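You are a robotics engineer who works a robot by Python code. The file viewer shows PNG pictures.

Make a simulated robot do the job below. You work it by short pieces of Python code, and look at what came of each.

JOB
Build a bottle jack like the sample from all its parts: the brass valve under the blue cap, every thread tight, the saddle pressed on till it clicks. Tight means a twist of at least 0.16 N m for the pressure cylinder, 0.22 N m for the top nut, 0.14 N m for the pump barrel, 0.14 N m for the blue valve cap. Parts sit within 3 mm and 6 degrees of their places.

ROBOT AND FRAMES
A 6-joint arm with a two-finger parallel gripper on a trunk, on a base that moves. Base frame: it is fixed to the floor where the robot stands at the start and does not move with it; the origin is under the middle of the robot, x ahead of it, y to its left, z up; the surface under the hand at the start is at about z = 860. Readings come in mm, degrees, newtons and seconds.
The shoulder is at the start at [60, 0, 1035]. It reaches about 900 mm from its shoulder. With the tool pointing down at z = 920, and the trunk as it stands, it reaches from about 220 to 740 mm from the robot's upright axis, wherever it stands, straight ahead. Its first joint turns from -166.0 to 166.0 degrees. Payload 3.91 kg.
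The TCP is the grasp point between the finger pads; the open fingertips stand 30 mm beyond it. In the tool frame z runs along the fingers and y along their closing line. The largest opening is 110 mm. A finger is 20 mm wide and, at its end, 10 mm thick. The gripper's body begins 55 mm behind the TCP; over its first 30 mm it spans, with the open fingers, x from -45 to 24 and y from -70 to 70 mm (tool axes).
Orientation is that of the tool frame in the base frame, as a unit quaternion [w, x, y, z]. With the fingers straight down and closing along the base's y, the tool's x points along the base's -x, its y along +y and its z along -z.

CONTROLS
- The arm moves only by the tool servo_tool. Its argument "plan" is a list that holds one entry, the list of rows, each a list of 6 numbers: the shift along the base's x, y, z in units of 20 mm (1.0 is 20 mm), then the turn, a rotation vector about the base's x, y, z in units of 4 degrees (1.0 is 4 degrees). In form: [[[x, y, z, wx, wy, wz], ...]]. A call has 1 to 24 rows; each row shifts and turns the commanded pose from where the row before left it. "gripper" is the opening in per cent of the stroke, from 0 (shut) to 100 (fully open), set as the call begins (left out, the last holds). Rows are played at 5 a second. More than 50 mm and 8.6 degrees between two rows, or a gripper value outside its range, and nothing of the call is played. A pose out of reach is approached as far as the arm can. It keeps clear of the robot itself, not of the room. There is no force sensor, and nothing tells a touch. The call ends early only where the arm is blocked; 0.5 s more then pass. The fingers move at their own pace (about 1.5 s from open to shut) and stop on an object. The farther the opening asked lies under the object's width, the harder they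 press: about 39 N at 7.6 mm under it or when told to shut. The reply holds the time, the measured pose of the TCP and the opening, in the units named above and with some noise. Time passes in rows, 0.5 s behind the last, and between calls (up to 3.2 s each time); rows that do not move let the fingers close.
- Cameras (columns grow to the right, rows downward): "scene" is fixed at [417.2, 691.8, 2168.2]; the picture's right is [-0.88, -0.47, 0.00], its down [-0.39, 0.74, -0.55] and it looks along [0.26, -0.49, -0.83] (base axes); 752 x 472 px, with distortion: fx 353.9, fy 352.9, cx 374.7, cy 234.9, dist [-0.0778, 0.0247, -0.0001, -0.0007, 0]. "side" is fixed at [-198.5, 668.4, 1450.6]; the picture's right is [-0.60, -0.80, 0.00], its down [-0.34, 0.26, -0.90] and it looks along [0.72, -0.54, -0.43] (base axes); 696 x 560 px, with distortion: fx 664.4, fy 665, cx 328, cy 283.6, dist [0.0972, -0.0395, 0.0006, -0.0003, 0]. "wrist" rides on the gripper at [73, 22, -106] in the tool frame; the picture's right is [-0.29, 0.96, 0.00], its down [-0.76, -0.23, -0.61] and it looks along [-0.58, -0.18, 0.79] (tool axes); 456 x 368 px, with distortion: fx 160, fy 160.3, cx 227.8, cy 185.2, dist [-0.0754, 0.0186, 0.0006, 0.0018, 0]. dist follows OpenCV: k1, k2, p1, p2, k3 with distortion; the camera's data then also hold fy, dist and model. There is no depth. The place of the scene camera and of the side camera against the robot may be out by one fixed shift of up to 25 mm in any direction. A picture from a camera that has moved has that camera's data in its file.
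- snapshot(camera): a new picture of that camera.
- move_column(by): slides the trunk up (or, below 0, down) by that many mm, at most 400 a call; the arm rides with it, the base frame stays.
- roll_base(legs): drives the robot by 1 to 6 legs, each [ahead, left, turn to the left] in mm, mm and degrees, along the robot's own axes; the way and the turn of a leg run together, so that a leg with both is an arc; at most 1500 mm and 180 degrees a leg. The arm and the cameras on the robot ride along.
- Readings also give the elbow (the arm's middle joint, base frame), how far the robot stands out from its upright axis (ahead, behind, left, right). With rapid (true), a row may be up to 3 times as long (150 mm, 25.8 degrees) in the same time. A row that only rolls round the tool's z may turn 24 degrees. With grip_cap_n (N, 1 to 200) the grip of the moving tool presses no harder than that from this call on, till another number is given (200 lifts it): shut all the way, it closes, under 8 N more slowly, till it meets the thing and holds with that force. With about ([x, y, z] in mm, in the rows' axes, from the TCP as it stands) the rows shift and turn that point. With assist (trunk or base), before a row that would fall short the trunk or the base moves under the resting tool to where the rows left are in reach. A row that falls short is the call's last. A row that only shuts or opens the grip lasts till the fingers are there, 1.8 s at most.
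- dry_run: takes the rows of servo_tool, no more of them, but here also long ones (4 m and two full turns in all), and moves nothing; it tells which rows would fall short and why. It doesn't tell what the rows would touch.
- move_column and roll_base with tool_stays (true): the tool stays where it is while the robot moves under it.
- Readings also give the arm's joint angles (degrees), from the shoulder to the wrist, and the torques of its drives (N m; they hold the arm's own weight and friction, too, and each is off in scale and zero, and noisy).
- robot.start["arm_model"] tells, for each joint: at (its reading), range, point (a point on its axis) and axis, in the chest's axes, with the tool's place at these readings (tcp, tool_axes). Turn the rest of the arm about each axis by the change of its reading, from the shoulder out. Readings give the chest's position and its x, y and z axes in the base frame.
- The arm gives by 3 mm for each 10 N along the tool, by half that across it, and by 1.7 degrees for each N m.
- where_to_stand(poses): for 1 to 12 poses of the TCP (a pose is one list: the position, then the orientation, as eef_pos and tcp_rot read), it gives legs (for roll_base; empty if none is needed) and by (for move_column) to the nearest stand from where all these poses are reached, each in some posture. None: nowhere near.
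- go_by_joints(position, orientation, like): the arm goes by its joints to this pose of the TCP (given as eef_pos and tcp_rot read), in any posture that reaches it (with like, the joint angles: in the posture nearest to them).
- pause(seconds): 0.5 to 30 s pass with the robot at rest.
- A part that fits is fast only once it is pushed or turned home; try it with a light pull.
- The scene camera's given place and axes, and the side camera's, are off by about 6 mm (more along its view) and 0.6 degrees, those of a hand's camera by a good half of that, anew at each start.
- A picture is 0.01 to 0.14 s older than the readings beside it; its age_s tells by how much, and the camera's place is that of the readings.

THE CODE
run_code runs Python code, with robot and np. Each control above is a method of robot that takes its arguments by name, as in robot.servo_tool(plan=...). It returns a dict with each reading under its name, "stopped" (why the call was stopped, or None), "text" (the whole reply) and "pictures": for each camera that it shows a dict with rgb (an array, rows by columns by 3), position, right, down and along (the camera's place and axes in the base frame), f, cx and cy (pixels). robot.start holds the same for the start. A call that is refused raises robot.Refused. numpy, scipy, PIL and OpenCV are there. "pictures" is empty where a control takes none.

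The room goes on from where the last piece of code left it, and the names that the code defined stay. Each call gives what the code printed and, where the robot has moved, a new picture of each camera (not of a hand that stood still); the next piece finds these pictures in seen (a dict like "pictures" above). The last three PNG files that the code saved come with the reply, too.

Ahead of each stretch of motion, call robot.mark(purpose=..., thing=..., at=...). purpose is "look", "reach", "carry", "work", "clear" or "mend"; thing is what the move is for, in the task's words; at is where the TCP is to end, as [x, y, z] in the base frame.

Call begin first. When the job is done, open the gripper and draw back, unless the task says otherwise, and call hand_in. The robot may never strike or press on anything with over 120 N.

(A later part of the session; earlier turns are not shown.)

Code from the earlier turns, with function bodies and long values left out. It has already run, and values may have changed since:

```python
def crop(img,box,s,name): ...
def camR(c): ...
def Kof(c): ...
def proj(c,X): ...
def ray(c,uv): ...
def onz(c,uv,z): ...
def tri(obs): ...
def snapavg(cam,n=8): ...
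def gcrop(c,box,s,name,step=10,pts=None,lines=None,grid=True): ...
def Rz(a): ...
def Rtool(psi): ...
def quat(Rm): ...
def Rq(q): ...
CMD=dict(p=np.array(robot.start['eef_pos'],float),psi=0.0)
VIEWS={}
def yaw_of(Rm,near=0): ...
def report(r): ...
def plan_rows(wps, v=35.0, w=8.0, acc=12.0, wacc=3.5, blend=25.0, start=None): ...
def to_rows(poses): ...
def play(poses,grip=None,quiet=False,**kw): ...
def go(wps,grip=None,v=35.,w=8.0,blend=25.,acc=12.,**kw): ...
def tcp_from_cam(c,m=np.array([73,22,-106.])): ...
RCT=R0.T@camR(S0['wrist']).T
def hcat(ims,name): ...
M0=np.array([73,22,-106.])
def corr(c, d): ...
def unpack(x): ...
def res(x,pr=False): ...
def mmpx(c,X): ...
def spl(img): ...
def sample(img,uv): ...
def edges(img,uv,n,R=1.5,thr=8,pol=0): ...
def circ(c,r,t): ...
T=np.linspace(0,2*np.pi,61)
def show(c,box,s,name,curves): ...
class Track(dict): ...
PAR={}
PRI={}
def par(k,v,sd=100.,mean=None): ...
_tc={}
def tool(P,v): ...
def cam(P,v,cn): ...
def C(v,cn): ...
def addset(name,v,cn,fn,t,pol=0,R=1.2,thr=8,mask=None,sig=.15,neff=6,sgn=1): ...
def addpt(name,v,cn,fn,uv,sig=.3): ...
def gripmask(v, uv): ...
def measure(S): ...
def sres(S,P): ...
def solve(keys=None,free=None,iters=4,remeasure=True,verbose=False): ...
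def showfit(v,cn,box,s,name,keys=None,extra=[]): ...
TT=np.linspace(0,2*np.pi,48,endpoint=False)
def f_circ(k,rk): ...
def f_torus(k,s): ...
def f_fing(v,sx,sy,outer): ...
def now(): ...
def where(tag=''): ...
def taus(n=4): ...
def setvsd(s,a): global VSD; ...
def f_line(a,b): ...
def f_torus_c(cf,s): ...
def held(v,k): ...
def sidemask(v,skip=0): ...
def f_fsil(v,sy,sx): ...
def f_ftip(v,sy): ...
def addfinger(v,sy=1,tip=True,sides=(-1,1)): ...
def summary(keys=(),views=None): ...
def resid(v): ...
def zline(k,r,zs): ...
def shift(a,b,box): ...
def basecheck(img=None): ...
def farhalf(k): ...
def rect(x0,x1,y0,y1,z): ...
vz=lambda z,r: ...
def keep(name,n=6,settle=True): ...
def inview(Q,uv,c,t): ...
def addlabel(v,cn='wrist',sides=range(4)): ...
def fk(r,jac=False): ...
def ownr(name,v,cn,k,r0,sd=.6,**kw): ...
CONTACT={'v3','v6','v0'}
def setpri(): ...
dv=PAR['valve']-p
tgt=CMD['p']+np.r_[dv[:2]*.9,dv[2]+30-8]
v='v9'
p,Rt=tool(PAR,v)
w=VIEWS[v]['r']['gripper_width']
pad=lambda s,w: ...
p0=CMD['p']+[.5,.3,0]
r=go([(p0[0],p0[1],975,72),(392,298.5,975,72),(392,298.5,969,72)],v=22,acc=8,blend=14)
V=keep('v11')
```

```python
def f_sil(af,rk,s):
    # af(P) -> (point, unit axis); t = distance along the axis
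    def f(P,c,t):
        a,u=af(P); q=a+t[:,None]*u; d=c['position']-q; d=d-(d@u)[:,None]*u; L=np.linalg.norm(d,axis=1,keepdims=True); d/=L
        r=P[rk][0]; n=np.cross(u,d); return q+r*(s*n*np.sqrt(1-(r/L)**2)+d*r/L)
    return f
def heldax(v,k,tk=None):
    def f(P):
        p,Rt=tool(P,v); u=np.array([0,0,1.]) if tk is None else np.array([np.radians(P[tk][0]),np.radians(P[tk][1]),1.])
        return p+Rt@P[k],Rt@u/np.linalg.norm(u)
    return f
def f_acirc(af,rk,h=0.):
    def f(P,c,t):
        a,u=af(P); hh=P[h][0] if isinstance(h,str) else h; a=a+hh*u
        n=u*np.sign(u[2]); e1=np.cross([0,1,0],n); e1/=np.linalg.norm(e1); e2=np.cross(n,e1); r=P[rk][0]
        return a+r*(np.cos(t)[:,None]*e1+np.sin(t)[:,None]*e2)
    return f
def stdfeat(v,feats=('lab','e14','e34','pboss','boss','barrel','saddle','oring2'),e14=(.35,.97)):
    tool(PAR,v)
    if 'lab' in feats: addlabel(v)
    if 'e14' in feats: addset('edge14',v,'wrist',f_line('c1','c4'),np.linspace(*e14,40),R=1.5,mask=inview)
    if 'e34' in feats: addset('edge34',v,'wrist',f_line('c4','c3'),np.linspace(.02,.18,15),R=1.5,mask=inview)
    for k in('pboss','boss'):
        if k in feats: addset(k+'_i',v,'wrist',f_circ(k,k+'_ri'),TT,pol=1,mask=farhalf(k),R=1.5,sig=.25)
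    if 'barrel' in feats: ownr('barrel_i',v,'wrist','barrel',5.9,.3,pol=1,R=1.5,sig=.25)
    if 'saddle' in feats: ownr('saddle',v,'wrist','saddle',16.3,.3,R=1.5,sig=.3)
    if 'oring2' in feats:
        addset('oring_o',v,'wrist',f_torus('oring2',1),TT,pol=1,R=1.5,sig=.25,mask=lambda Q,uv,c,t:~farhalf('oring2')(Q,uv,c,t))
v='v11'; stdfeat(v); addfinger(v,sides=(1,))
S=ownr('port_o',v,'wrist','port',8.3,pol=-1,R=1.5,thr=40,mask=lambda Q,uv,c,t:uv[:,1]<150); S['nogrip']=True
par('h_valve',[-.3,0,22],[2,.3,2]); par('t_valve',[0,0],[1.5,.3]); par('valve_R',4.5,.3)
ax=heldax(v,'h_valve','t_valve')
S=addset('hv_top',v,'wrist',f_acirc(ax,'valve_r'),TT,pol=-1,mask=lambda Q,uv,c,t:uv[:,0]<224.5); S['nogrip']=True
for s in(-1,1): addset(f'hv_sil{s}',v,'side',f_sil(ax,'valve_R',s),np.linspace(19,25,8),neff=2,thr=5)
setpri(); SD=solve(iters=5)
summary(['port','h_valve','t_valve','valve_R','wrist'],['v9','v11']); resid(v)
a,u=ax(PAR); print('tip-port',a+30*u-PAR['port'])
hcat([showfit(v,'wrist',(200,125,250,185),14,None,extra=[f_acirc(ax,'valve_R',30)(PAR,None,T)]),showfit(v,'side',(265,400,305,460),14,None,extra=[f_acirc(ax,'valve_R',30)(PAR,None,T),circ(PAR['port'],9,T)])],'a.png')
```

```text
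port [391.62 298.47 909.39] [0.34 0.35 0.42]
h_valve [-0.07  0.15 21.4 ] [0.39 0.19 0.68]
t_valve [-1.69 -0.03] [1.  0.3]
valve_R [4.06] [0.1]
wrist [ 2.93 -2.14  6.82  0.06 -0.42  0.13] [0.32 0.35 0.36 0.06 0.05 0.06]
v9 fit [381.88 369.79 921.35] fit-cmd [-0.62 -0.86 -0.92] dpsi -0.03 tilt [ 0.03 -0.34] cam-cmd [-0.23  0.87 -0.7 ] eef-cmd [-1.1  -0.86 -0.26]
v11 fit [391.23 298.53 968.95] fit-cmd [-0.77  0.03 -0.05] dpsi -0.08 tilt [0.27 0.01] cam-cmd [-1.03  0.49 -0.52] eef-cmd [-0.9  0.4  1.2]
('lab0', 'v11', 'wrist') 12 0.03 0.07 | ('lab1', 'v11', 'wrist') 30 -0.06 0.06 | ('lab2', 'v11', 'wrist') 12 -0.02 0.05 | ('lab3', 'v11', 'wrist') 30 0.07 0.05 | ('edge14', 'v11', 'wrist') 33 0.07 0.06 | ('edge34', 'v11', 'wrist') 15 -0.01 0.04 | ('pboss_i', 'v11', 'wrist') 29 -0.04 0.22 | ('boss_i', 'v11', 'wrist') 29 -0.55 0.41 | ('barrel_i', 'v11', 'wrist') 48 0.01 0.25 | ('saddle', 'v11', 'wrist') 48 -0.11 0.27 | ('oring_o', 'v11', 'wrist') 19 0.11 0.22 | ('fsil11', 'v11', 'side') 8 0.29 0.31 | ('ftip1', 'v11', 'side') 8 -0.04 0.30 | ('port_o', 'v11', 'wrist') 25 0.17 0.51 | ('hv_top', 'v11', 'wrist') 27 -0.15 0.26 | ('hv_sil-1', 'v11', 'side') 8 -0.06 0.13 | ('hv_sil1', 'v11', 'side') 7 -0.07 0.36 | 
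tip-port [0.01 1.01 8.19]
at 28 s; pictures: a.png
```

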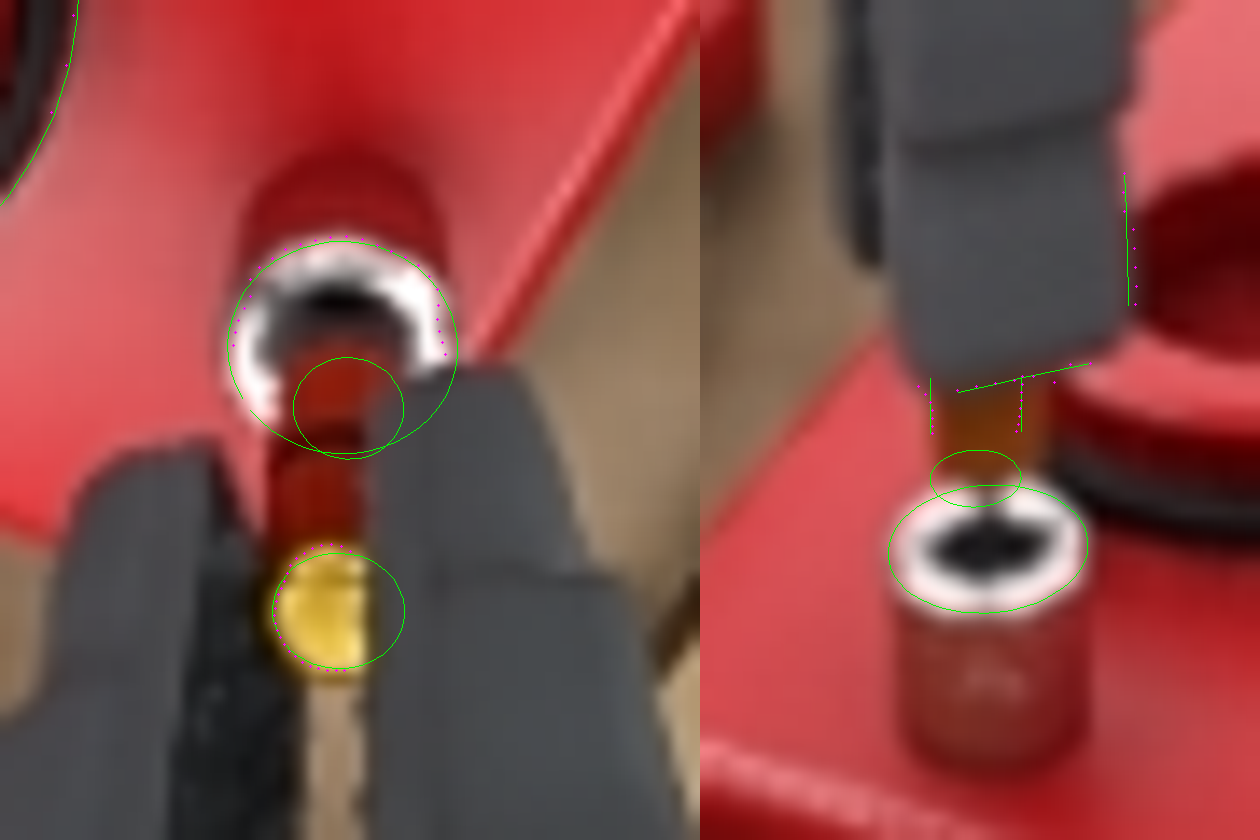

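```python
img=VIEWS['v11']['side']['rgb']
for y in(429,430,431,432): print(y,img[y,278:294,1], img[y,278:294,0])
par('valve_R',4.7,.1); par('t_valve',[0,0],[.7,.3])
for s in(-1,1): addset(f'hv_sil{s}',v,'side',f_sil(ax,'valve_R',s),np.linspace(21.5,25.5,8),neff=2,thr=5,R=.8)
for s in(-1,1):
    S=addset(f'hv_sil{s}',v,'wrist',f_sil(ax,'valve_R',s),np.linspace(17,27,8),neff=2,thr=15,mask=lambda Q,uv,c,t:uv[:,0]<223); S['nogrip']=True
SD=solve(iters=5)
summary(['port','h_valve','t_valve','valve_R','wrist'],['v9','v11']); resid(v)
a,u=ax(PAR); print('tip-port',a+30*u-PAR['port'])
hcat([showfit(v,'wrist',(200,125,250,185),14,None,extra=[f_acirc(ax,'valve_R',30)(PAR,None,T)]),showfit(v,'side',(265,400,305,460),14,None,extra=[f_acirc(ax,'valve_R',30)(PAR,None,T),circ(PAR['port'],9,T)])],'a.png')
```

```text
429 [84 90 95 74 47 44 46 47 46 47 51 39 16  6  7 12] [218 216 205 161 113  98  98 100 104 110 121 116  99  95  97 104]
430 [85 90 93 72 48 44 46 49 50 51 53 40 20 13  7  1] [218 218 210 168 122 105 104 108 111 117 120 107  89  87  86  82]
431 [86 89 91 73 49 48 50 51 52 55 55 44 24 23 20  8] [219 218 210 173 128 112 111 112 115 120 117  97  72  74  78  73]
432 [85 88 90 76 48 48 52 55 54 55 57 47 30 30 32 24] [218 217 211 179 130 115 114 117 116 116 111  88  59  58  65  66]
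port [391.68 298.43 909.37] [0.34 0.35 0.42]
h_valve [ 0.57  0.24 20.43] [0.26 0.17 0.5 ]
t_valve [-0.07 -0.1 ] [0.57 0.26]
valve_R [4.96] [0.07]
wrist [ 2.89 -2.19  6.85  0.07 -0.42  0.13] [0.32 0.35 0.36 0.06 0.05 0.06]
v9 fit [381.85 369.75 921.33] fit-cmd [-0.64 -0.91 -0.93] dpsi -0.04 tilt [ 0.03 -0.32] cam-cmd [-0.23  0.87 -0.7 ] eef-cmd [-1.1  -0.86 -0.26]
v11 fit [391.2  298.51 968.96] fit-cmd [-0.8   0.01 -0.04] dpsi -0.08 tilt [0.28 0.01] cam-cmd [-1.03  0.49 -0.52] eef-cmd [-0.9  0.4  1.2]
('lab0', 'v11', 'wrist') 12 0.03 0.07 | ('lab1', 'v11', 'wrist') 30 -0.06 0.06 | ('lab2', 'v11', 'wrist') 12 -0.02 0.05 | ('lab3', 'v11', 'wrist') 30 0.07 0.05 | ('edge14', 'v11', 'wrist') 33 0.07 0.06 | ('edge34', 'v11', 'wrist') 15 -0.01 0.04 | ('pboss_i', 'v11', 'wrist') 29 -0.04 0.22 | ('boss_i', 'v11', 'wrist') 29 -0.54 0.41 | ('barrel_i', 'v11', 'wrist') 48 0.02 0.25 | ('saddle', 'v11', 'wrist') 48 -0.11 0.27 | ('oring_o', 'v11', 'wrist') 19 0.10 0.22 | ('fsil11', 'v11', 'side') 8 0.28 0.30 | ('ftip1', 'v11', 'side') 8 -0.03 0.30 | ('port_o', 'v11', 'wrist') 25 0.22 0.51 | ('hv_top', 'v11', 'wrist') 27 -0.13 0.31 | ('hv_sil-1', 'v11', 'side') 8 0.22 0.05 | ('hv_sil1', 'v11', 'side') 8 -0.26 0.18 | ('hv_sil-1', 'v11', 'wrist') 8 0.07 0.23 | ('hv_sil1', 'v11', 'wrist') 0 [] | 
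tip-port [-0.58 -0.36  9.16]
at 28 s; pictures: a.png
```

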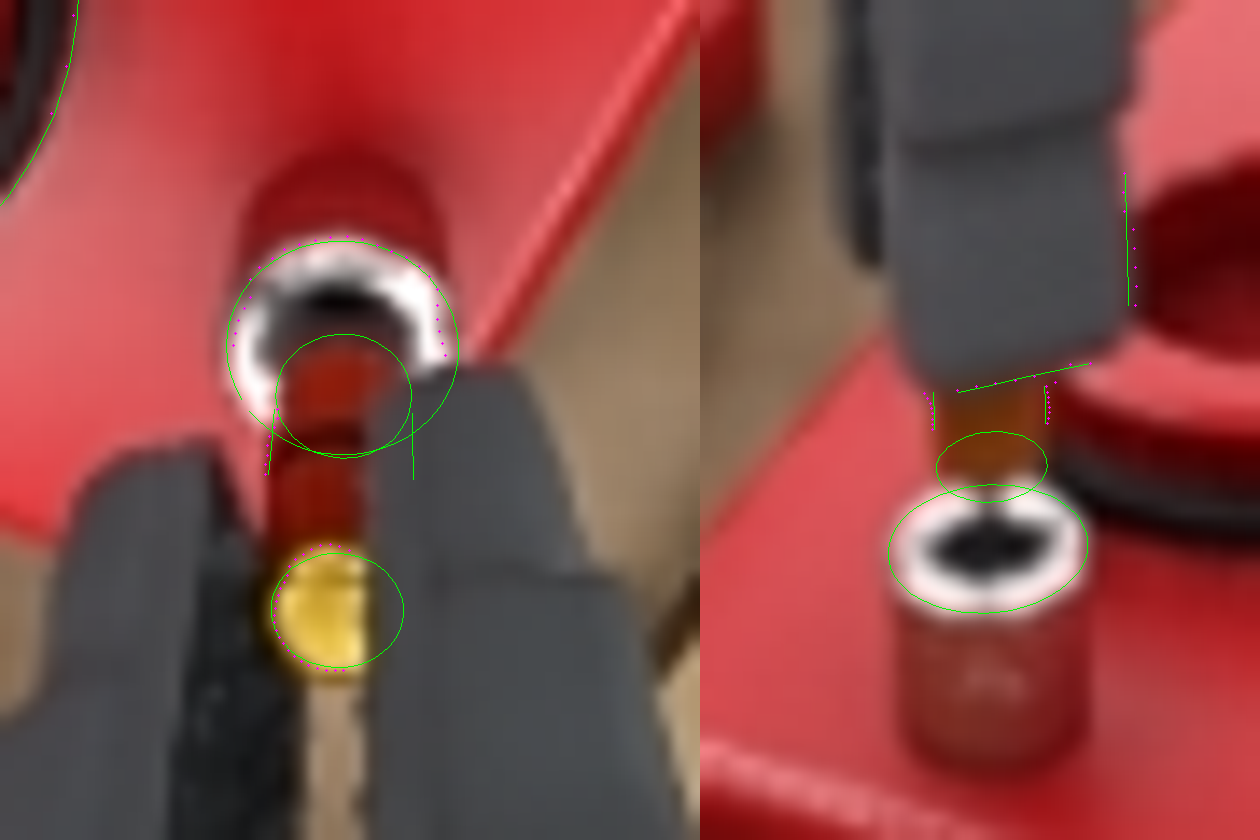

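```python
p0=CMD['p']+[.5,.35,0]
r=go([(p0[0],p0[1],964,72),(p0[0],p0[1],955.5,72)],v=4,acc=2,blend=2)
V=keep('v12')
hcat([gcrop(V['wrist'],(200,125,250,185),12,None,grid=False),gcrop(V['side'],(265,400,305,460),12,None,grid=False)],'a.png')
where()
```

```text
t=29.1 pos=[390.8 297.4 956.4] cmd=[392.5  298.85 955.5 ] psi=71.86/72.00 tilt=[0.25 0.04] w=8.6 stop=None
   q=[-41.9, 32.5, 0.0, 88.1, -0.1, 59.2, -29.9] tau=[-0.33, -13.9, 0.02, -5.53, -0.05, -0.05, 0.01] chest=[0.6, 0.9, 1035.8]
v12 tau [-0.32, -14.38, 0.0, -5.8, -0.05, 0.03, 0.02] w 8.6 eef [390.8, 297.3, 956.2]
 true [392.42 298.46 954.88] err [-0.08 -0.39 -0.62] psi 72.03 tilt [0.14 0.04]
at 30 s; pictures: scene, wrist, side, a.png
```

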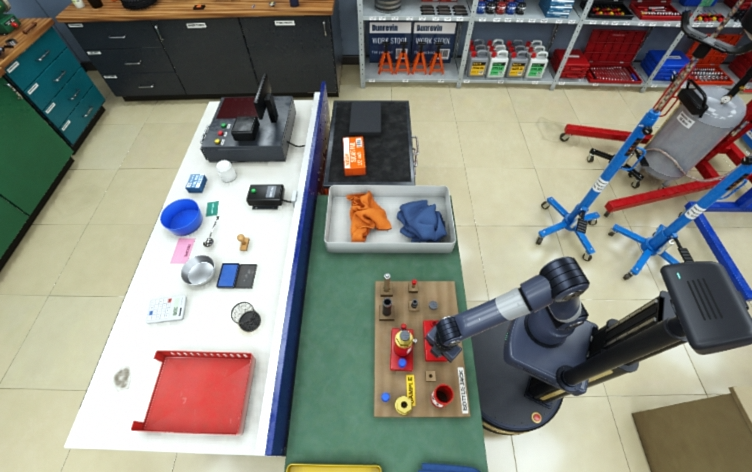

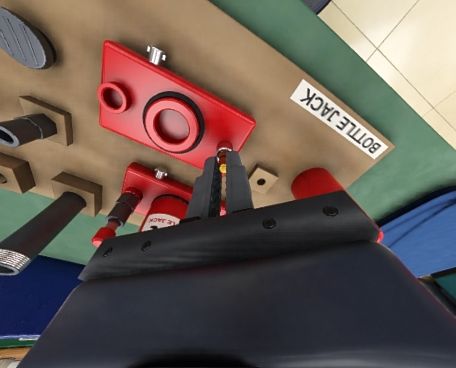

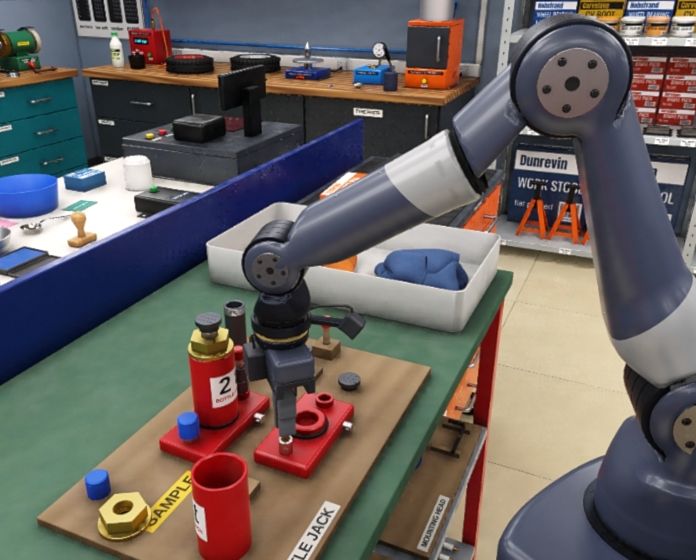

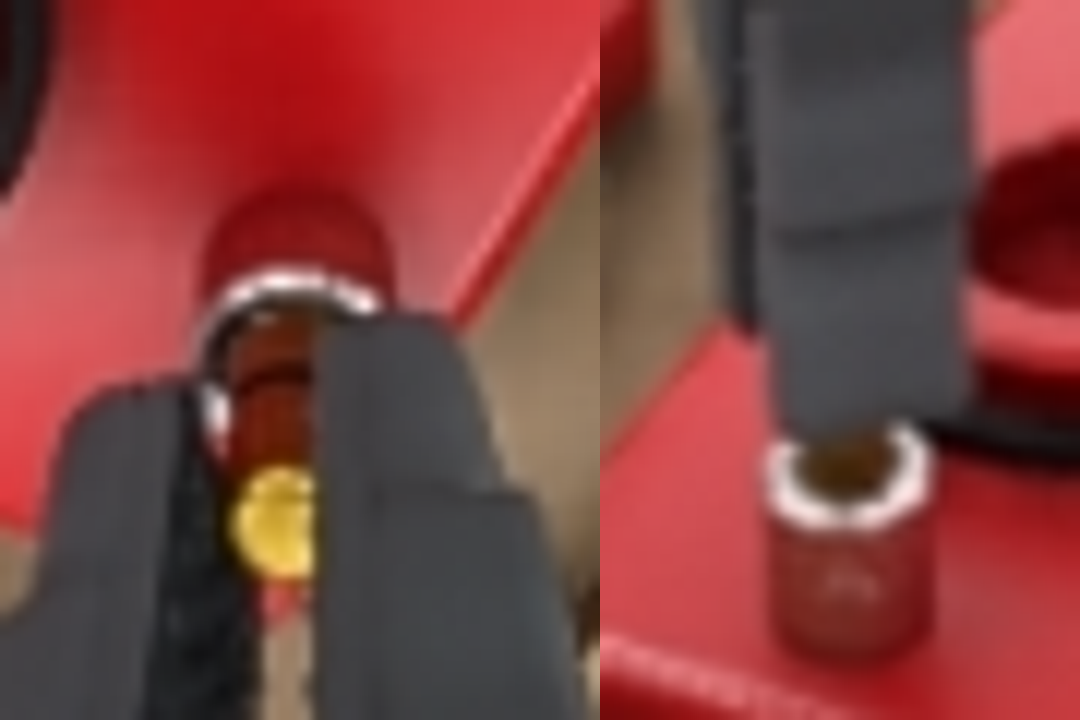

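```python
r=go([(CMD['p'][0],CMD['p'][1],941.3,72)],v=5,acc=2.5)
V=keep('v13')
hcat([gcrop(V['wrist'],(200,125,250,185),12,None,grid=False),gcrop(V['side'],(265,400,305,460),12,None,grid=False)],'a.png')
where()
```

```text
t=30.8 pos=[392.2 299.1 942.2] cmd=[392.5  298.85 941.3 ] psi=71.86/72.00 tilt=[0.19 0.13] w=8.6 stop=None
   q=[-41.9, 33.8, 0.0, 88.8, 0.0, 57.1, -29.9] tau=[0.57, -13.52, 0.13, -4.62, -0.09, 0.0, -0.08] chest=[0.5, 0.9, 1035.9]
v13 tau [0.23, -13.56, -0.19, -4.56, -0.2, 0.18, -0.02] w 8.6 eef [392.2, 299.0, 942.2]
 true [392.09 298.37 940.84] err [-0.41 -0.48 -0.46] psi 71.92 tilt [0.22 0.04]
at 31 s; pictures: scene, wrist, side, a.png
```

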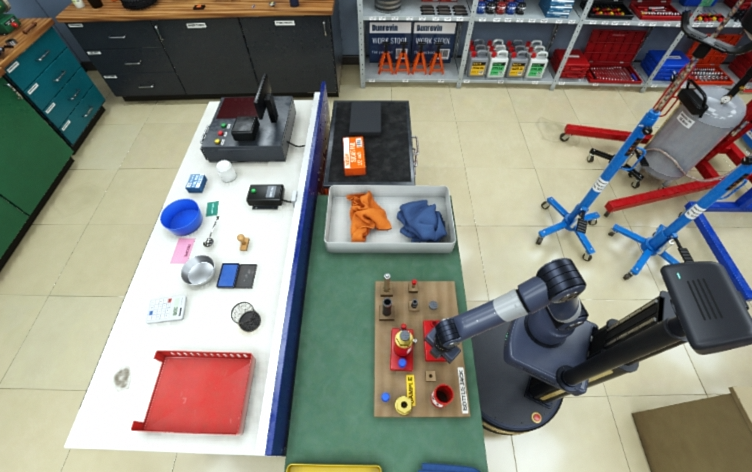

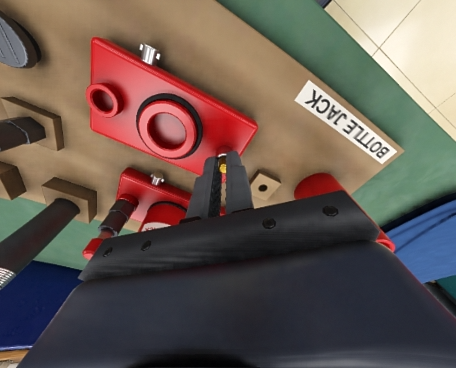

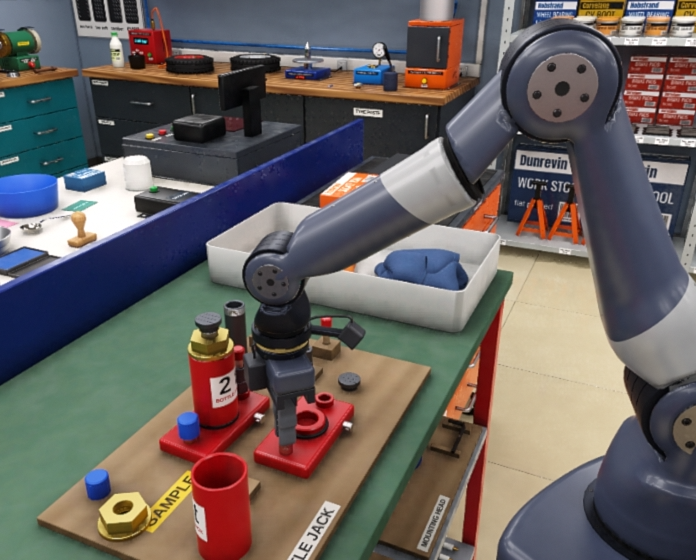

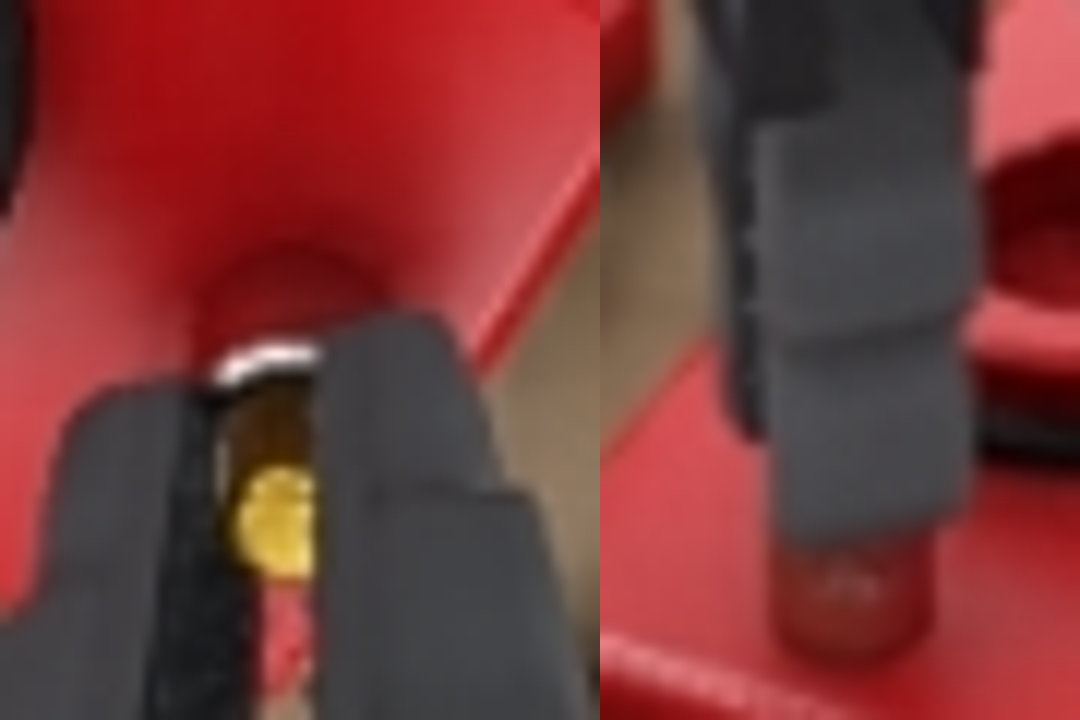

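```python
def boxpts(x0,x1,y0,y1,z0,z1,st=6):
    g=np.array(np.meshgrid(*[np.linspace(a,b,max(2,int((b-a)/st)+1)) for a,b in((x0,x1),(y0,y1),(z0,z1))],indexing='ij')).reshape(3,-1).T
    e=(np.isclose(g,[x0,y0,z0])|np.isclose(g,[x1,y1,z1])).any(1); return g[e]
def handpts(w,part=None):
    P={}
    P['fing']=np.vstack([boxpts(-10,10,w/2,w/2+10,8,30,4),boxpts(-10,10,-w/2-10,-w/2,8,30,4),boxpts(-11,11,w/2,w/2+15,-55,8),boxpts(-11,11,-w/2-15,-w/2,-55,8)])
    yb=max(58,w/2+18)
    P['body']=np.vstack([boxpts(-24,24,-yb,yb,-100,-55),boxpts(-45,-24,-25,25,-100,-58),boxpts(-42,42,-42,42,-240,-100,12)])
    P['cam']=M0+boxpts(-14,14,-14,14,-26,8)@RCT.T
    if part is not None:
        r,z0,z1=part; P['part']=np.vstack([circ([0,0,z],r,TT[::2]) for z in np.linspace(z0,z1,8)])
    return P
def obst():
    O={}
    xy=lambda k:PAR[k][:2]
    O['sample']=(*xy('s_saddle'),31.5,1003); O['sample_nut']=(*xy('s_saddle'),27,1021); O['sample_top']=(*xy('s_saddle'),17.5,1044)
    O['s_cap']=(*xy('s_cap'),14,926); O['s_plunger']=(*xy('s_plunger'),10,969)
    for k,r,z in(('res',30,971),('nut',31.5,894),('cap',14,896),('cyl',15.5,987),('ram',10.5,1011),('barrel',11,919),('plunger',9.5,937),('saddle',17.5,885)):
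        if k not in GONE: O[k]=(*xy(k),r,z)
    O.update(PLACED); return O
GONE=set(); PLACED=dict(boss=(*PAR['boss'][:2],25,902),oring=(*PAR['boss'][:2],30.5,896),pboss=(*PAR['pboss'][:2],13,900.5),port=(*PAR['port'][:2],9,909.5),valve=(*PAR['port'][:2],5,920.5))
def clear(poses,w,part=None,skip=(),lim=25):
    ps=np.vstack([np.r_[CMD['p'],CMD['psi']],poses]); ps=np.vstack([np.linspace(a,b,4) for a,b in zip(ps[:-1],ps[1:])])
    H=handpts(w,part); out={}
    for q in ps:
        Rt=Rtool(q[3])
        for hn,hp in H.items():
            W=q[:3]+hp@Rt.T
            for k,(x,y,r,z) in obst().items():
                if k in skip: continue
                a=np.hypot(W[:,0]-x,W[:,1]-y)-r; b=W[:,2]-z
                d=np.where((a>0)&(b>0),np.hypot(a,b),np.maximum(a,b)).min()
                if d<out.get((hn,k),(lim,))[0]: out[(hn,k)]=(round(float(d),1),np.round(q).tolist())
    print('clearance',out); return min([v[0] for v in out.values()]+[lim])
x,y=CMD['p'][:2]
ps=np.vstack([[(x,y,941.3,72)]*2,plan_rows([(x,y,965,72),(415,360,1015,115),(470,470,1010,185),(488.7,504,975,205),(488.7,504,940,205)],blend=30)])
print(len(ps)); clear(ps,44,skip=('port','valve')); print(robot.dry_run(plan=[to_rows(ps)])['text'])
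p,Rt=tool(PAR,'v7'); show(C('v7','side'),(320,280,400,340),10,'a.png',[p+(M0+boxpts(-14,14,-14,14,-26,8,40)@RCT.T)[[0,1,3,2,0,4,5,7,6,4]]@Rt.T])
```

```text
22
clearance {('fing', 'boss'): (11.4, [392.0, 299.0, 941.0, 72.0]), ('fing', 'oring'): (15.3, [392.0, 299.0, 941.0, 72.0]), ('body', 'sample_top'): (23.6, [409.0, 343.0, 1000.0, 103.0]), ('fing', 'cap'): (15.9, [489.0, 504.0, 940.0, 205.0])}
every row is in reach
at 31 s; pictures: scene, wrist, side, a.png
```

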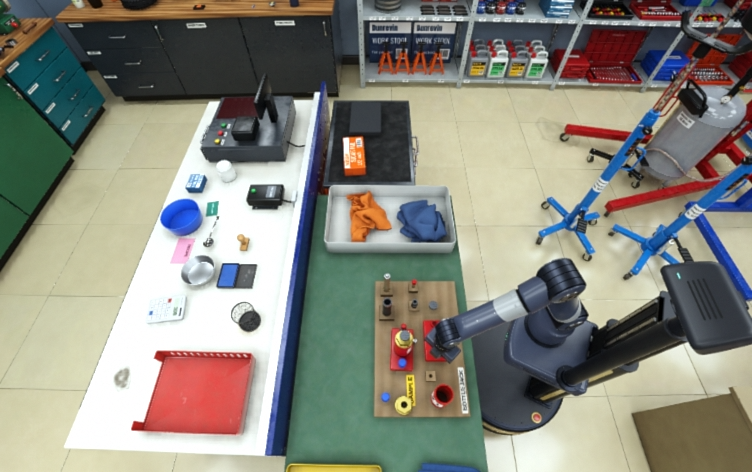

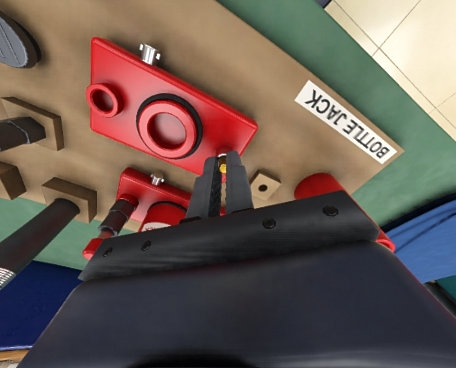

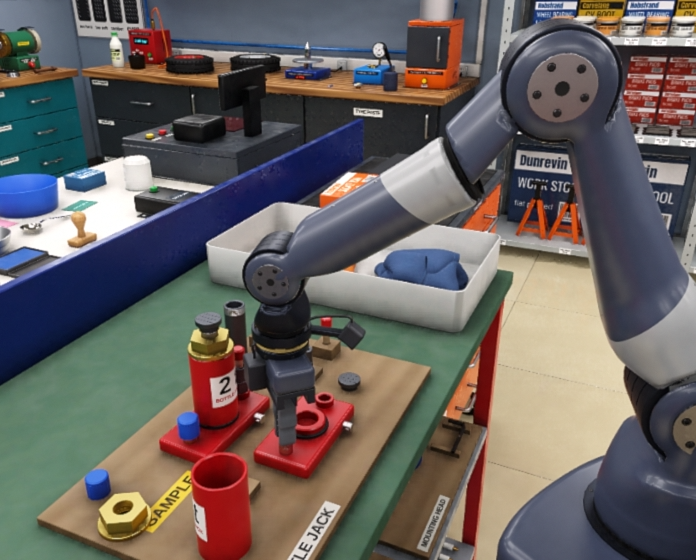

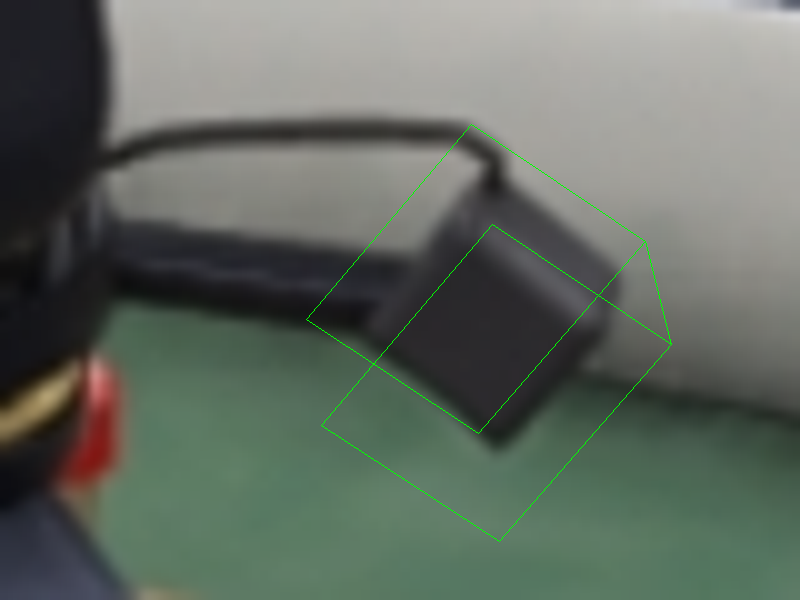

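```python
robot.mark(purpose='clear',thing='brass valve',at=[392.5,299,965])
r=play(ps[:4],grip=44,quiet=True)
robot.mark(purpose='reach',thing='blue valve cap',at=[488.7,504,905])
r=play(ps[4:])
V=keep('v14')
c=C('v14','wrist')
gcrop(V['wrist'],(130,80,330,230),6,'a.png',grid=False,lines=[proj(c,circ(PAR['cap'],13.2,T)),proj(c,circ(PAR['nut'],11,T))])
gcrop(V['side'],(255,400,335,470),12,'b.png',grid=False,lines=[proj(C('v14','side'),circ(np.r_[PAR['port'][:2],920],5,T))])
```

```text
t=37.4 pos=[486.5 503.9 939.6] cmd=[488.7 504.  940. ] psi=204.82/205.00 tilt=[-0.2  -0.16] w=43.8 stop=None
   q=[-49.6, 68.0, 0.0, 26.1, 0.1, 86.0, -155.3] tau=[-0.21, -23.58, 0.08, -6.72, -0.01, -0.04, 0.0] chest=[-0.7, 0.7, 1035.0]
v14 tau [-0.43, -23.52, 0.05, -7.41, -0.04, 0.02, -0.01] w 43.8 eef [486.5, 503.9, 939.7]
at 38 s; pictures: scene, wrist, side, a.png, b.png
```

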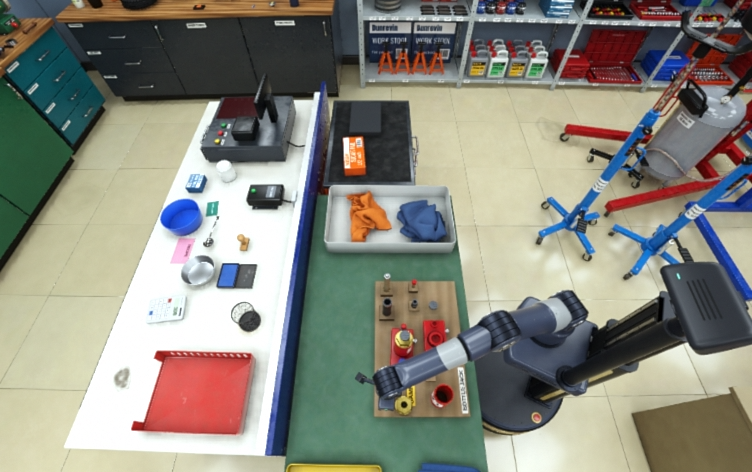

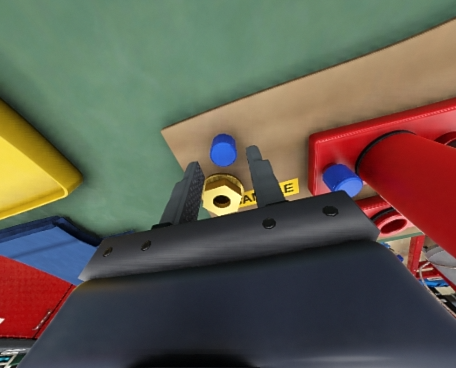

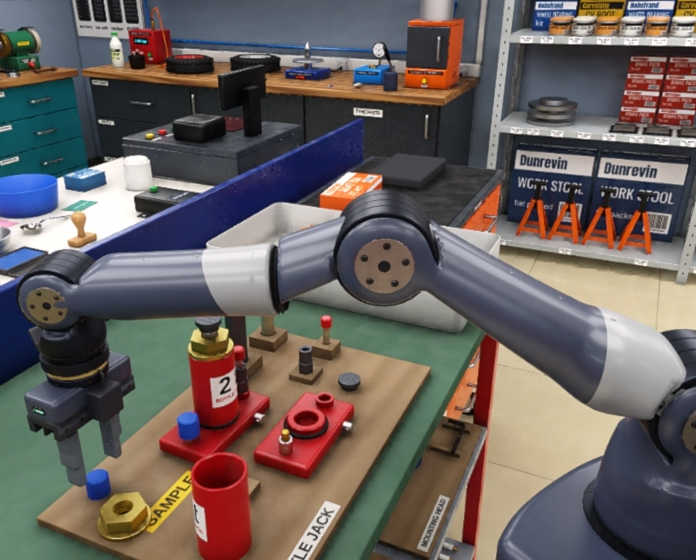

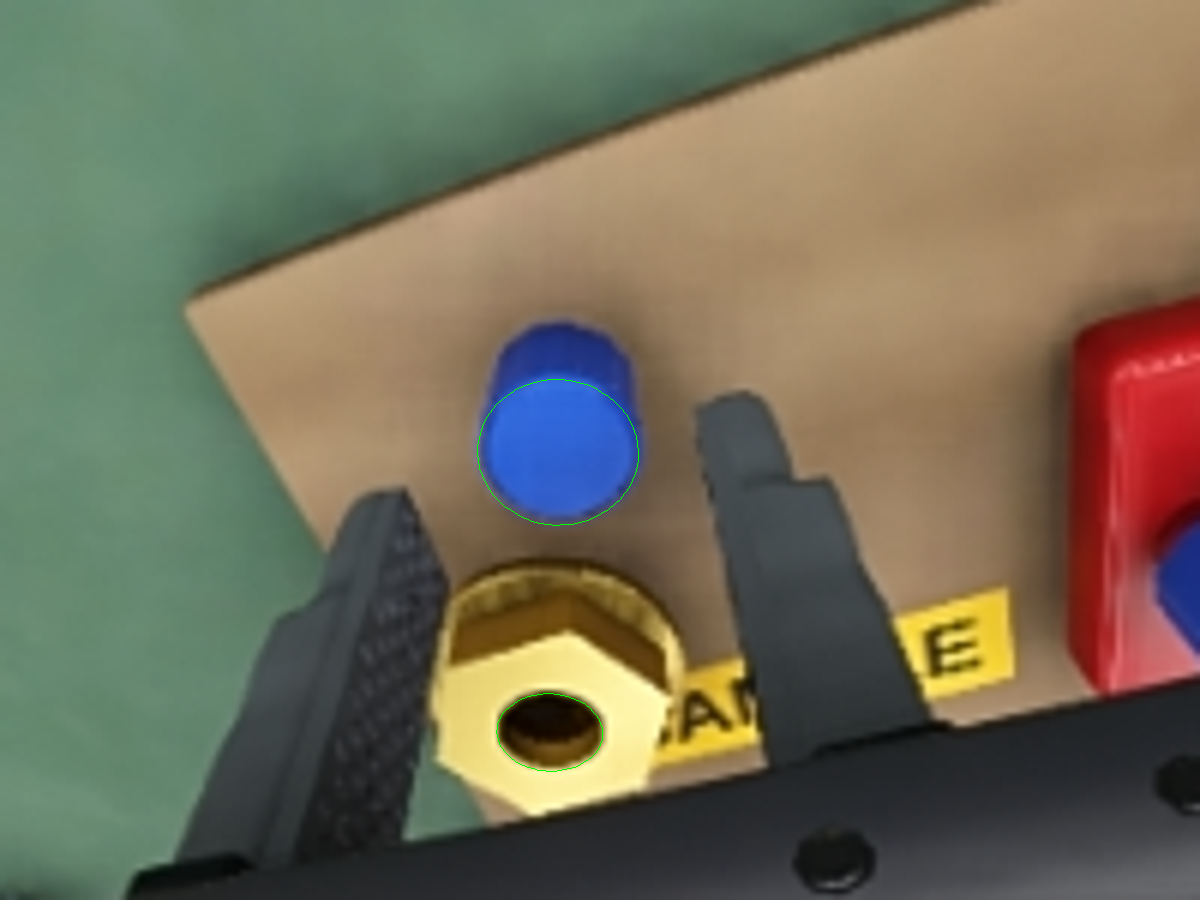

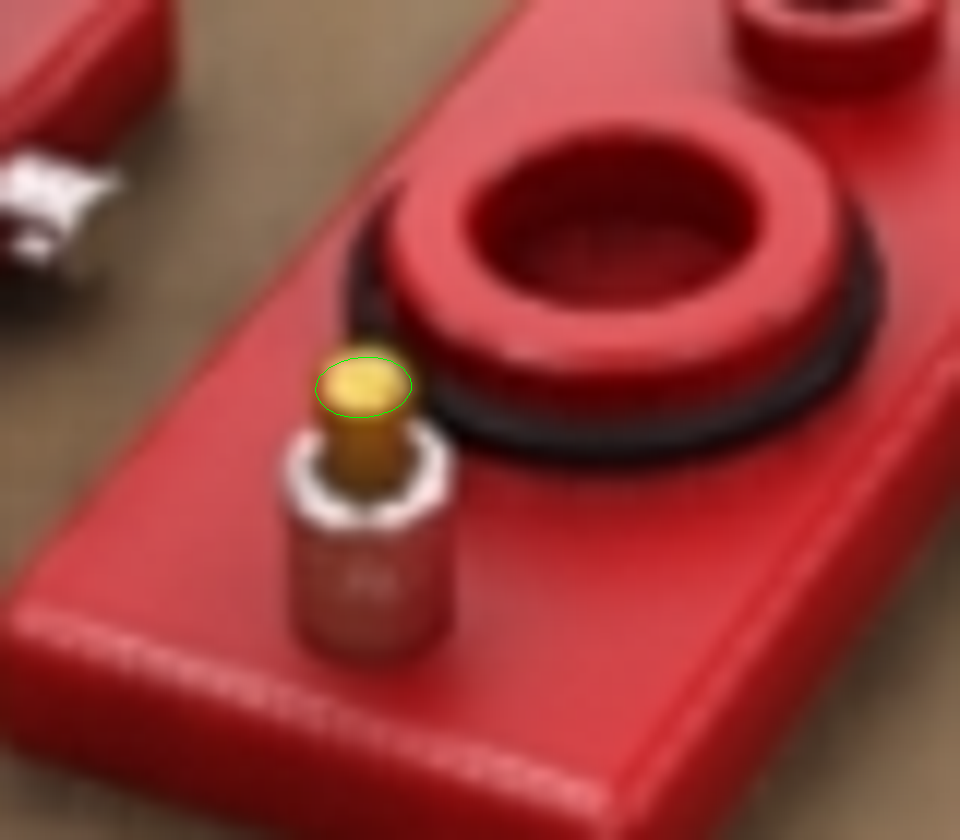

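```python
def vax(k): return lambda P:(P[k],np.array([0,0,-1.]))
def nearhalf(af,lim=.3):
    def m(Q,uv,c,t):
        a,u=af(PAR); d=(c['position']-a)[:2]; d/=np.linalg.norm(d); e=Q[:,:2]-Q[:,:2].mean(0); return e@d>lim*np.linalg.norm(e[0])
    return m
def farh(af,lim=.3):
    def m(Q,uv,c,t):
        a,u=af(PAR); d=(c['position']-a)[:2]; d/=np.linalg.norm(d); e=Q[:,:2]-Q[:,:2].mean(0); return -e@d>lim*np.linalg.norm(e[0])
    return m
def addcyl(name,v,cn,af,rk,t0,t1,sides=(-1,1),R=1.5,nogrip=False,mask=None,thr=8,sig=.2):
    for s in sides:
        S=addset(f'{name}_s{s}',v,cn,f_sil(af,rk,s),np.linspace(t0,t1,12),neff=3,R=R,mask=mask,thr=thr,sig=sig); S['nogrip']=nogrip
def addring(name,v,cn,af,rk,h,half=None,R=1.5,nogrip=False,pol=0,thr=8,sig=.2,mask=None):
    m0=None if half is None else (nearhalf(af) if half=='near' else farh(af))
    m=m0 if mask is None else (mask if m0 is None else (lambda Q,uv,c,t:m0(Q,uv,c,t)&mask(Q,uv,c,t)))
    S=addset(name,v,cn,f_acirc(af,rk,h),TT,mask=m,R=R,pol=pol,thr=thr,sig=sig,neff=6 if half is None else 3); S['nogrip']=nogrip
v='v14'; tool(PAR,v)
par('cap_R',13.7,.5); par('cap_H',25,1.5); par('cap_rb',13.3,.5)
for vv,cn in(('v14','wrist'),('v0','side')):
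    addcyl('cap',vv,cn,vax('cap'),'cap_R',3,22); addring('cap_b',vv,cn,vax('cap'),'cap_rb','cap_H','near'); addring('cap',vv,cn,vax('cap'),'cap_r',0.)
addset('nut_i',v,'wrist',f_circ('nut','nut_ri'),TT,pol=1); addset('s_cap',v,'wrist',f_circ('s_cap','cap_r'),TT,R=1.5,sig=.3)
addset('edge34',v,'wrist',f_line('c3','c4'),np.linspace(.02,.2,15),R=2)
addset('edge23',v,'wrist',f_line('c3','c2'),np.linspace(.02,.45,40),R=1.5,pol=0)
addset('edge23','v0','side',f_line('c3','c2'),np.linspace(.02,.09,10)); addset('edge34','v0','side',f_line('c3','c4'),np.linspace(.02,.3,20))
addfinger(v,sy=-1)
setpri(); SD=solve(iters=6)
summary(['cap','cap_R','cap_H','cap_r','cap_rb','nut','s_cap','port','wrist','dm','side'],['v11','v14']); resid(v)
p,Rt=tool(PAR,v); print('cap in tool',Rt.T@(PAR['cap']-p),PAR['cap']-p)
showfit(v,'wrist',(150,60,370,220),6,'a.png'); hcat([showfit(v,'side',(50,440,130,510),9,None),showfit('v0','side',(50,440,130,530),9,None)],'b.png')
```

```text
cap [488.9  504.74 895.13] [0.35 0.34 0.44]
cap_R [13.18] [0.07]
cap_H [23.8] [0.37]
cap_r [13.22] [0.06]
cap_rb [13.16] [0.2]
nut [423.61 498.25 892.51] [0.33 0.32 0.42]
s_cap [487.13 384.83 925.15] [0.3  0.3  0.42]
port [391.67 298.65 909.31] [0.24 0.24 0.41]
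wrist [ 3.01 -2.12  6.87  0.1  -0.43  0.11] [0.27 0.32 0.35 0.05 0.05 0.05]
dm [-0.1   0.03  0.03] [0.22 0.21 0.3 ]
side [-3.48 -1.02 14.03 -0.23 -0.01 -0.43] [0.89 0.84 0.82 0.05 0.06 0.04]
v11 fit [391.28 298.52 968.98] fit-cmd [-0.72  0.02 -0.02] dpsi -0.09 tilt [0.27 0.02] cam-cmd [-1.03  0.49 -0.52] eef-cmd [-0.9  0.4  1.2]
v14 fit [487.66 503.72 939.55] fit-cmd [-1.04 -0.28 -0.45] dpsi 0.06 tilt [-0.14 -0.03] cam-cmd [-0.93 -1.02 -1.39] eef-cmd [-2.2 -0.1 -0.3]
('cap_s-1', 'v14', 'wrist') 12 0.04 0.18 | ('cap_s1', 'v14', 'wrist') 12 0.08 0.19 | ('cap_b', 'v14', 'wrist') 19 0.00 0.19 | ('cap', 'v14', 'wrist') 48 0.13 0.42 | ('nut_i', 'v14', 'wrist') 41 -0.03 0.10 | ('s_cap', 'v14', 'wrist') 13 -0.04 0.17 | ('edge34', 'v14', 'wrist') 11 0.03 0.05 | ('edge23', 'v14', 'wrist') 40 -0.02 0.08 | ('fsil-1-1', 'v14', 'side') 8 -0.07 0.24 | ('fsil-11', 'v14', 'side') 8 -0.06 0.16 | ('ftip-1', 'v14', 'side') 8 0.00 0.07 | 
cap in tool [ 1.67 -0.37 44.42] [  1.25   1.02 -44.42]
at 38 s; pictures: a.png, b.png
```

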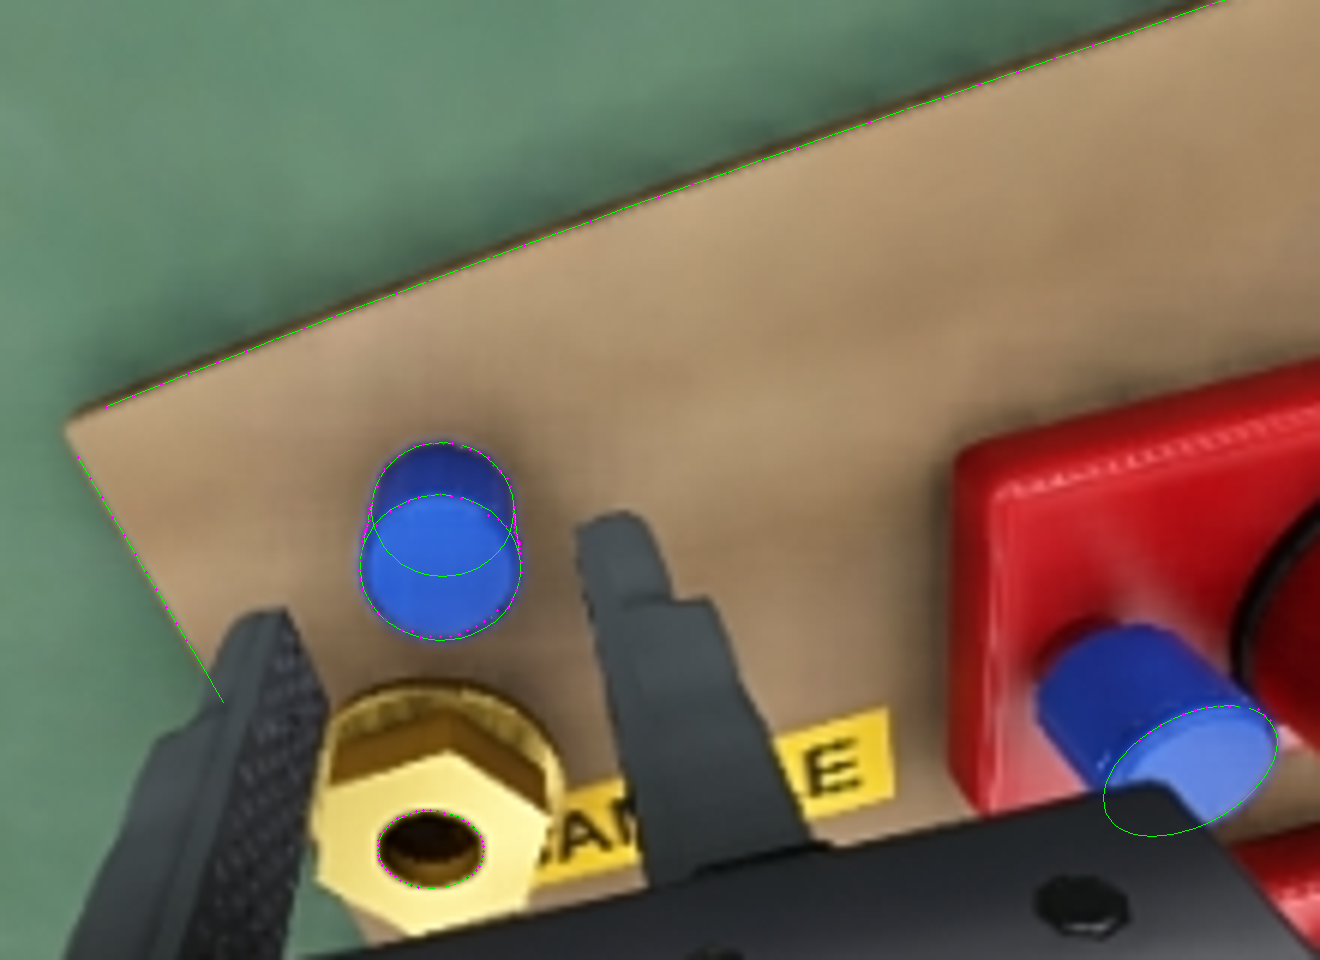

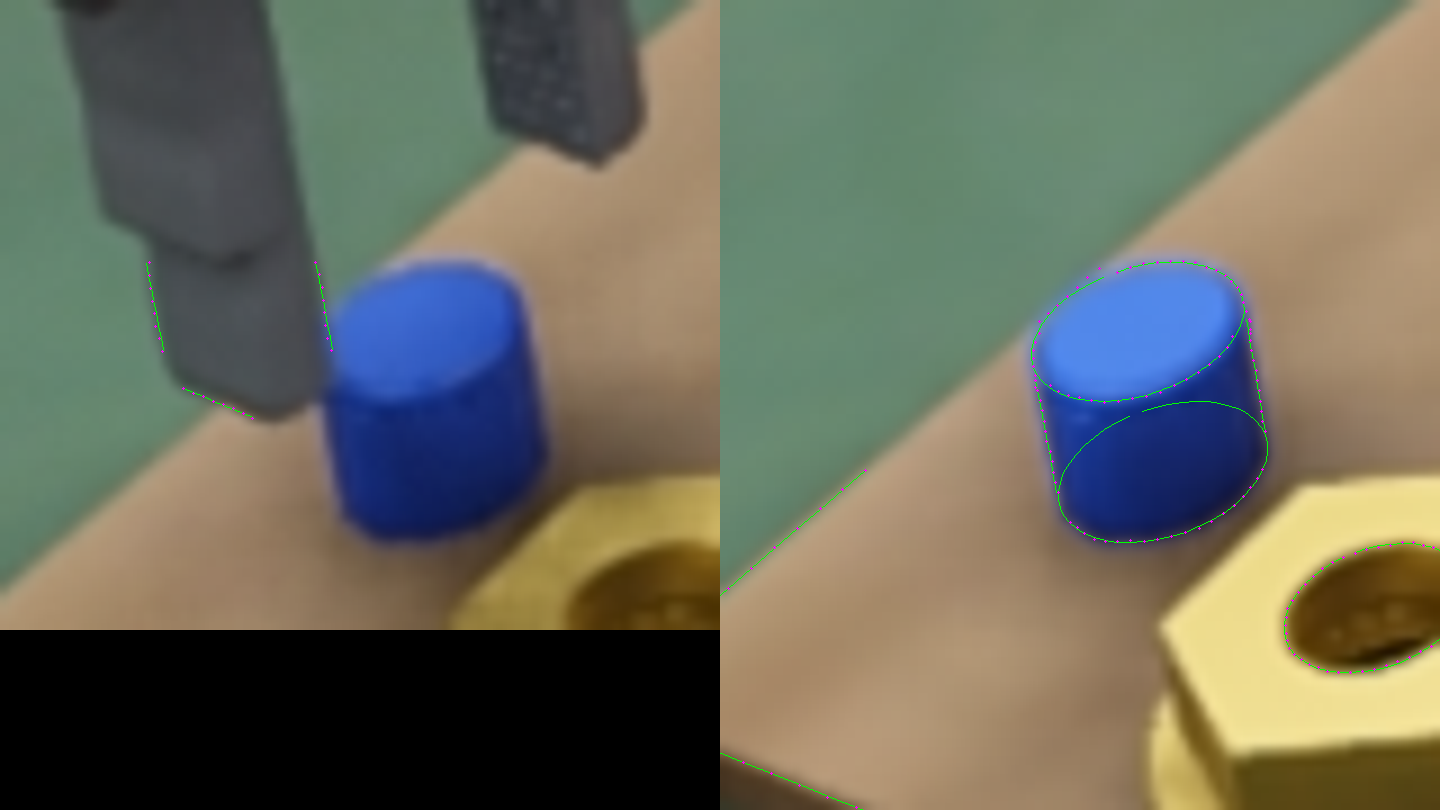

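```python
x,y=CMD['p'][:2]+[1.2,1.0]
r=go([(x,y,928,205),(x,y,906,205)],v=16,acc=6,blend=4,grip=36)
V=keep('v15'); v='v15'; tool(PAR,v)
addcyl('cap',v,'wrist',vax('cap'),'cap_R',3,22,nogrip=True); addring('cap_b',v,'wrist',vax('cap'),'cap_rb','cap_H','near',nogrip=True); addring('cap',v,'wrist',vax('cap'),'cap_r',0.,nogrip=True)
addset('nut_i',v,'wrist',f_circ('nut','nut_ri'),TT,pol=1)
addset('edge34',v,'wrist',f_line('c3','c4'),np.linspace(.02,.2,15),R=2); addset('edge23',v,'wrist',f_line('c3','c2'),np.linspace(.02,.4,40),R=1.5)
addfinger(v,sy=-1,sides=(1,))
setpri(); SD=solve(iters=5)
summary(['cap'],['v14','v15']); resid(v)
p,Rt=tool(PAR,v); print('cap in tool',Rt.T@(PAR['cap']-p),PAR['cap']-p)
hcat([showfit(v,'wrist',(160,110,290,220),6,None),showfit(v,'side',(50,440,130,530),8,None)],'a.png')
```

```text
t=39.2 pos=[489.1 506.3 905.4] cmd=[489.9 505.  906. ] psi=204.82/205.00 tilt=[-0.06 -0.25] w=37.8 stop=None
   q=[-49.7, 70.2, 0.0, 27.3, -0.1, 82.5, -155.2] tau=[-0.12, -23.07, 0.15, -7.11, 0.0, 0.06, -0.03] chest=[-0.6, 0.7, 1035.0]
v15 tau [0.26, -23.29, 0.05, -7.23, -0.03, 0.08, -0.06] w 41.2 eef [489.2, 506.0, 905.3]
cap [489.08 504.96 895.  ] [0.29 0.29 0.43]
v14 fit [487.81 503.88 939.36] fit-cmd [-0.89 -0.12 -0.64] dpsi 0.05 tilt [-0.13 -0.08] cam-cmd [-0.93 -1.02 -1.39] eef-cmd [-2.2 -0.1 -0.3]
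v15 fit [489.34 505.52 905.71] fit-cmd [-0.56  0.52 -0.29] dpsi 0.04 tilt [-0.1  -0.14] cam-cmd [-0.31  0.96 -1.26] eef-cmd [-0.7  1.  -0.7]
('cap_s-1', 'v15', 'wrist') 12 -0.05 0.47 | ('cap_s1', 'v15', 'wrist') 12 -0.08 0.38 | ('cap_b', 'v15', 'wrist') 19 -0.01 0.29 | ('cap', 'v15', 'wrist') 48 0.15 0.51 | ('nut_i', 'v15', 'wrist') 0 [] | ('edge34', 'v15', 'wrist') 9 0.02 0.07 | ('edge23', 'v15', 'wrist') 40 -0.02 0.13 | ('fsil-11', 'v15', 'side') 8 0.55 0.09 | ('ftip-1', 'v15', 'side') 8 -0.02 0.32 | 
cap in tool [-0.44  0.38 10.71] [ -0.25  -0.56 -10.71]
at 40 s; pictures: scene, wrist, side, a.png
```

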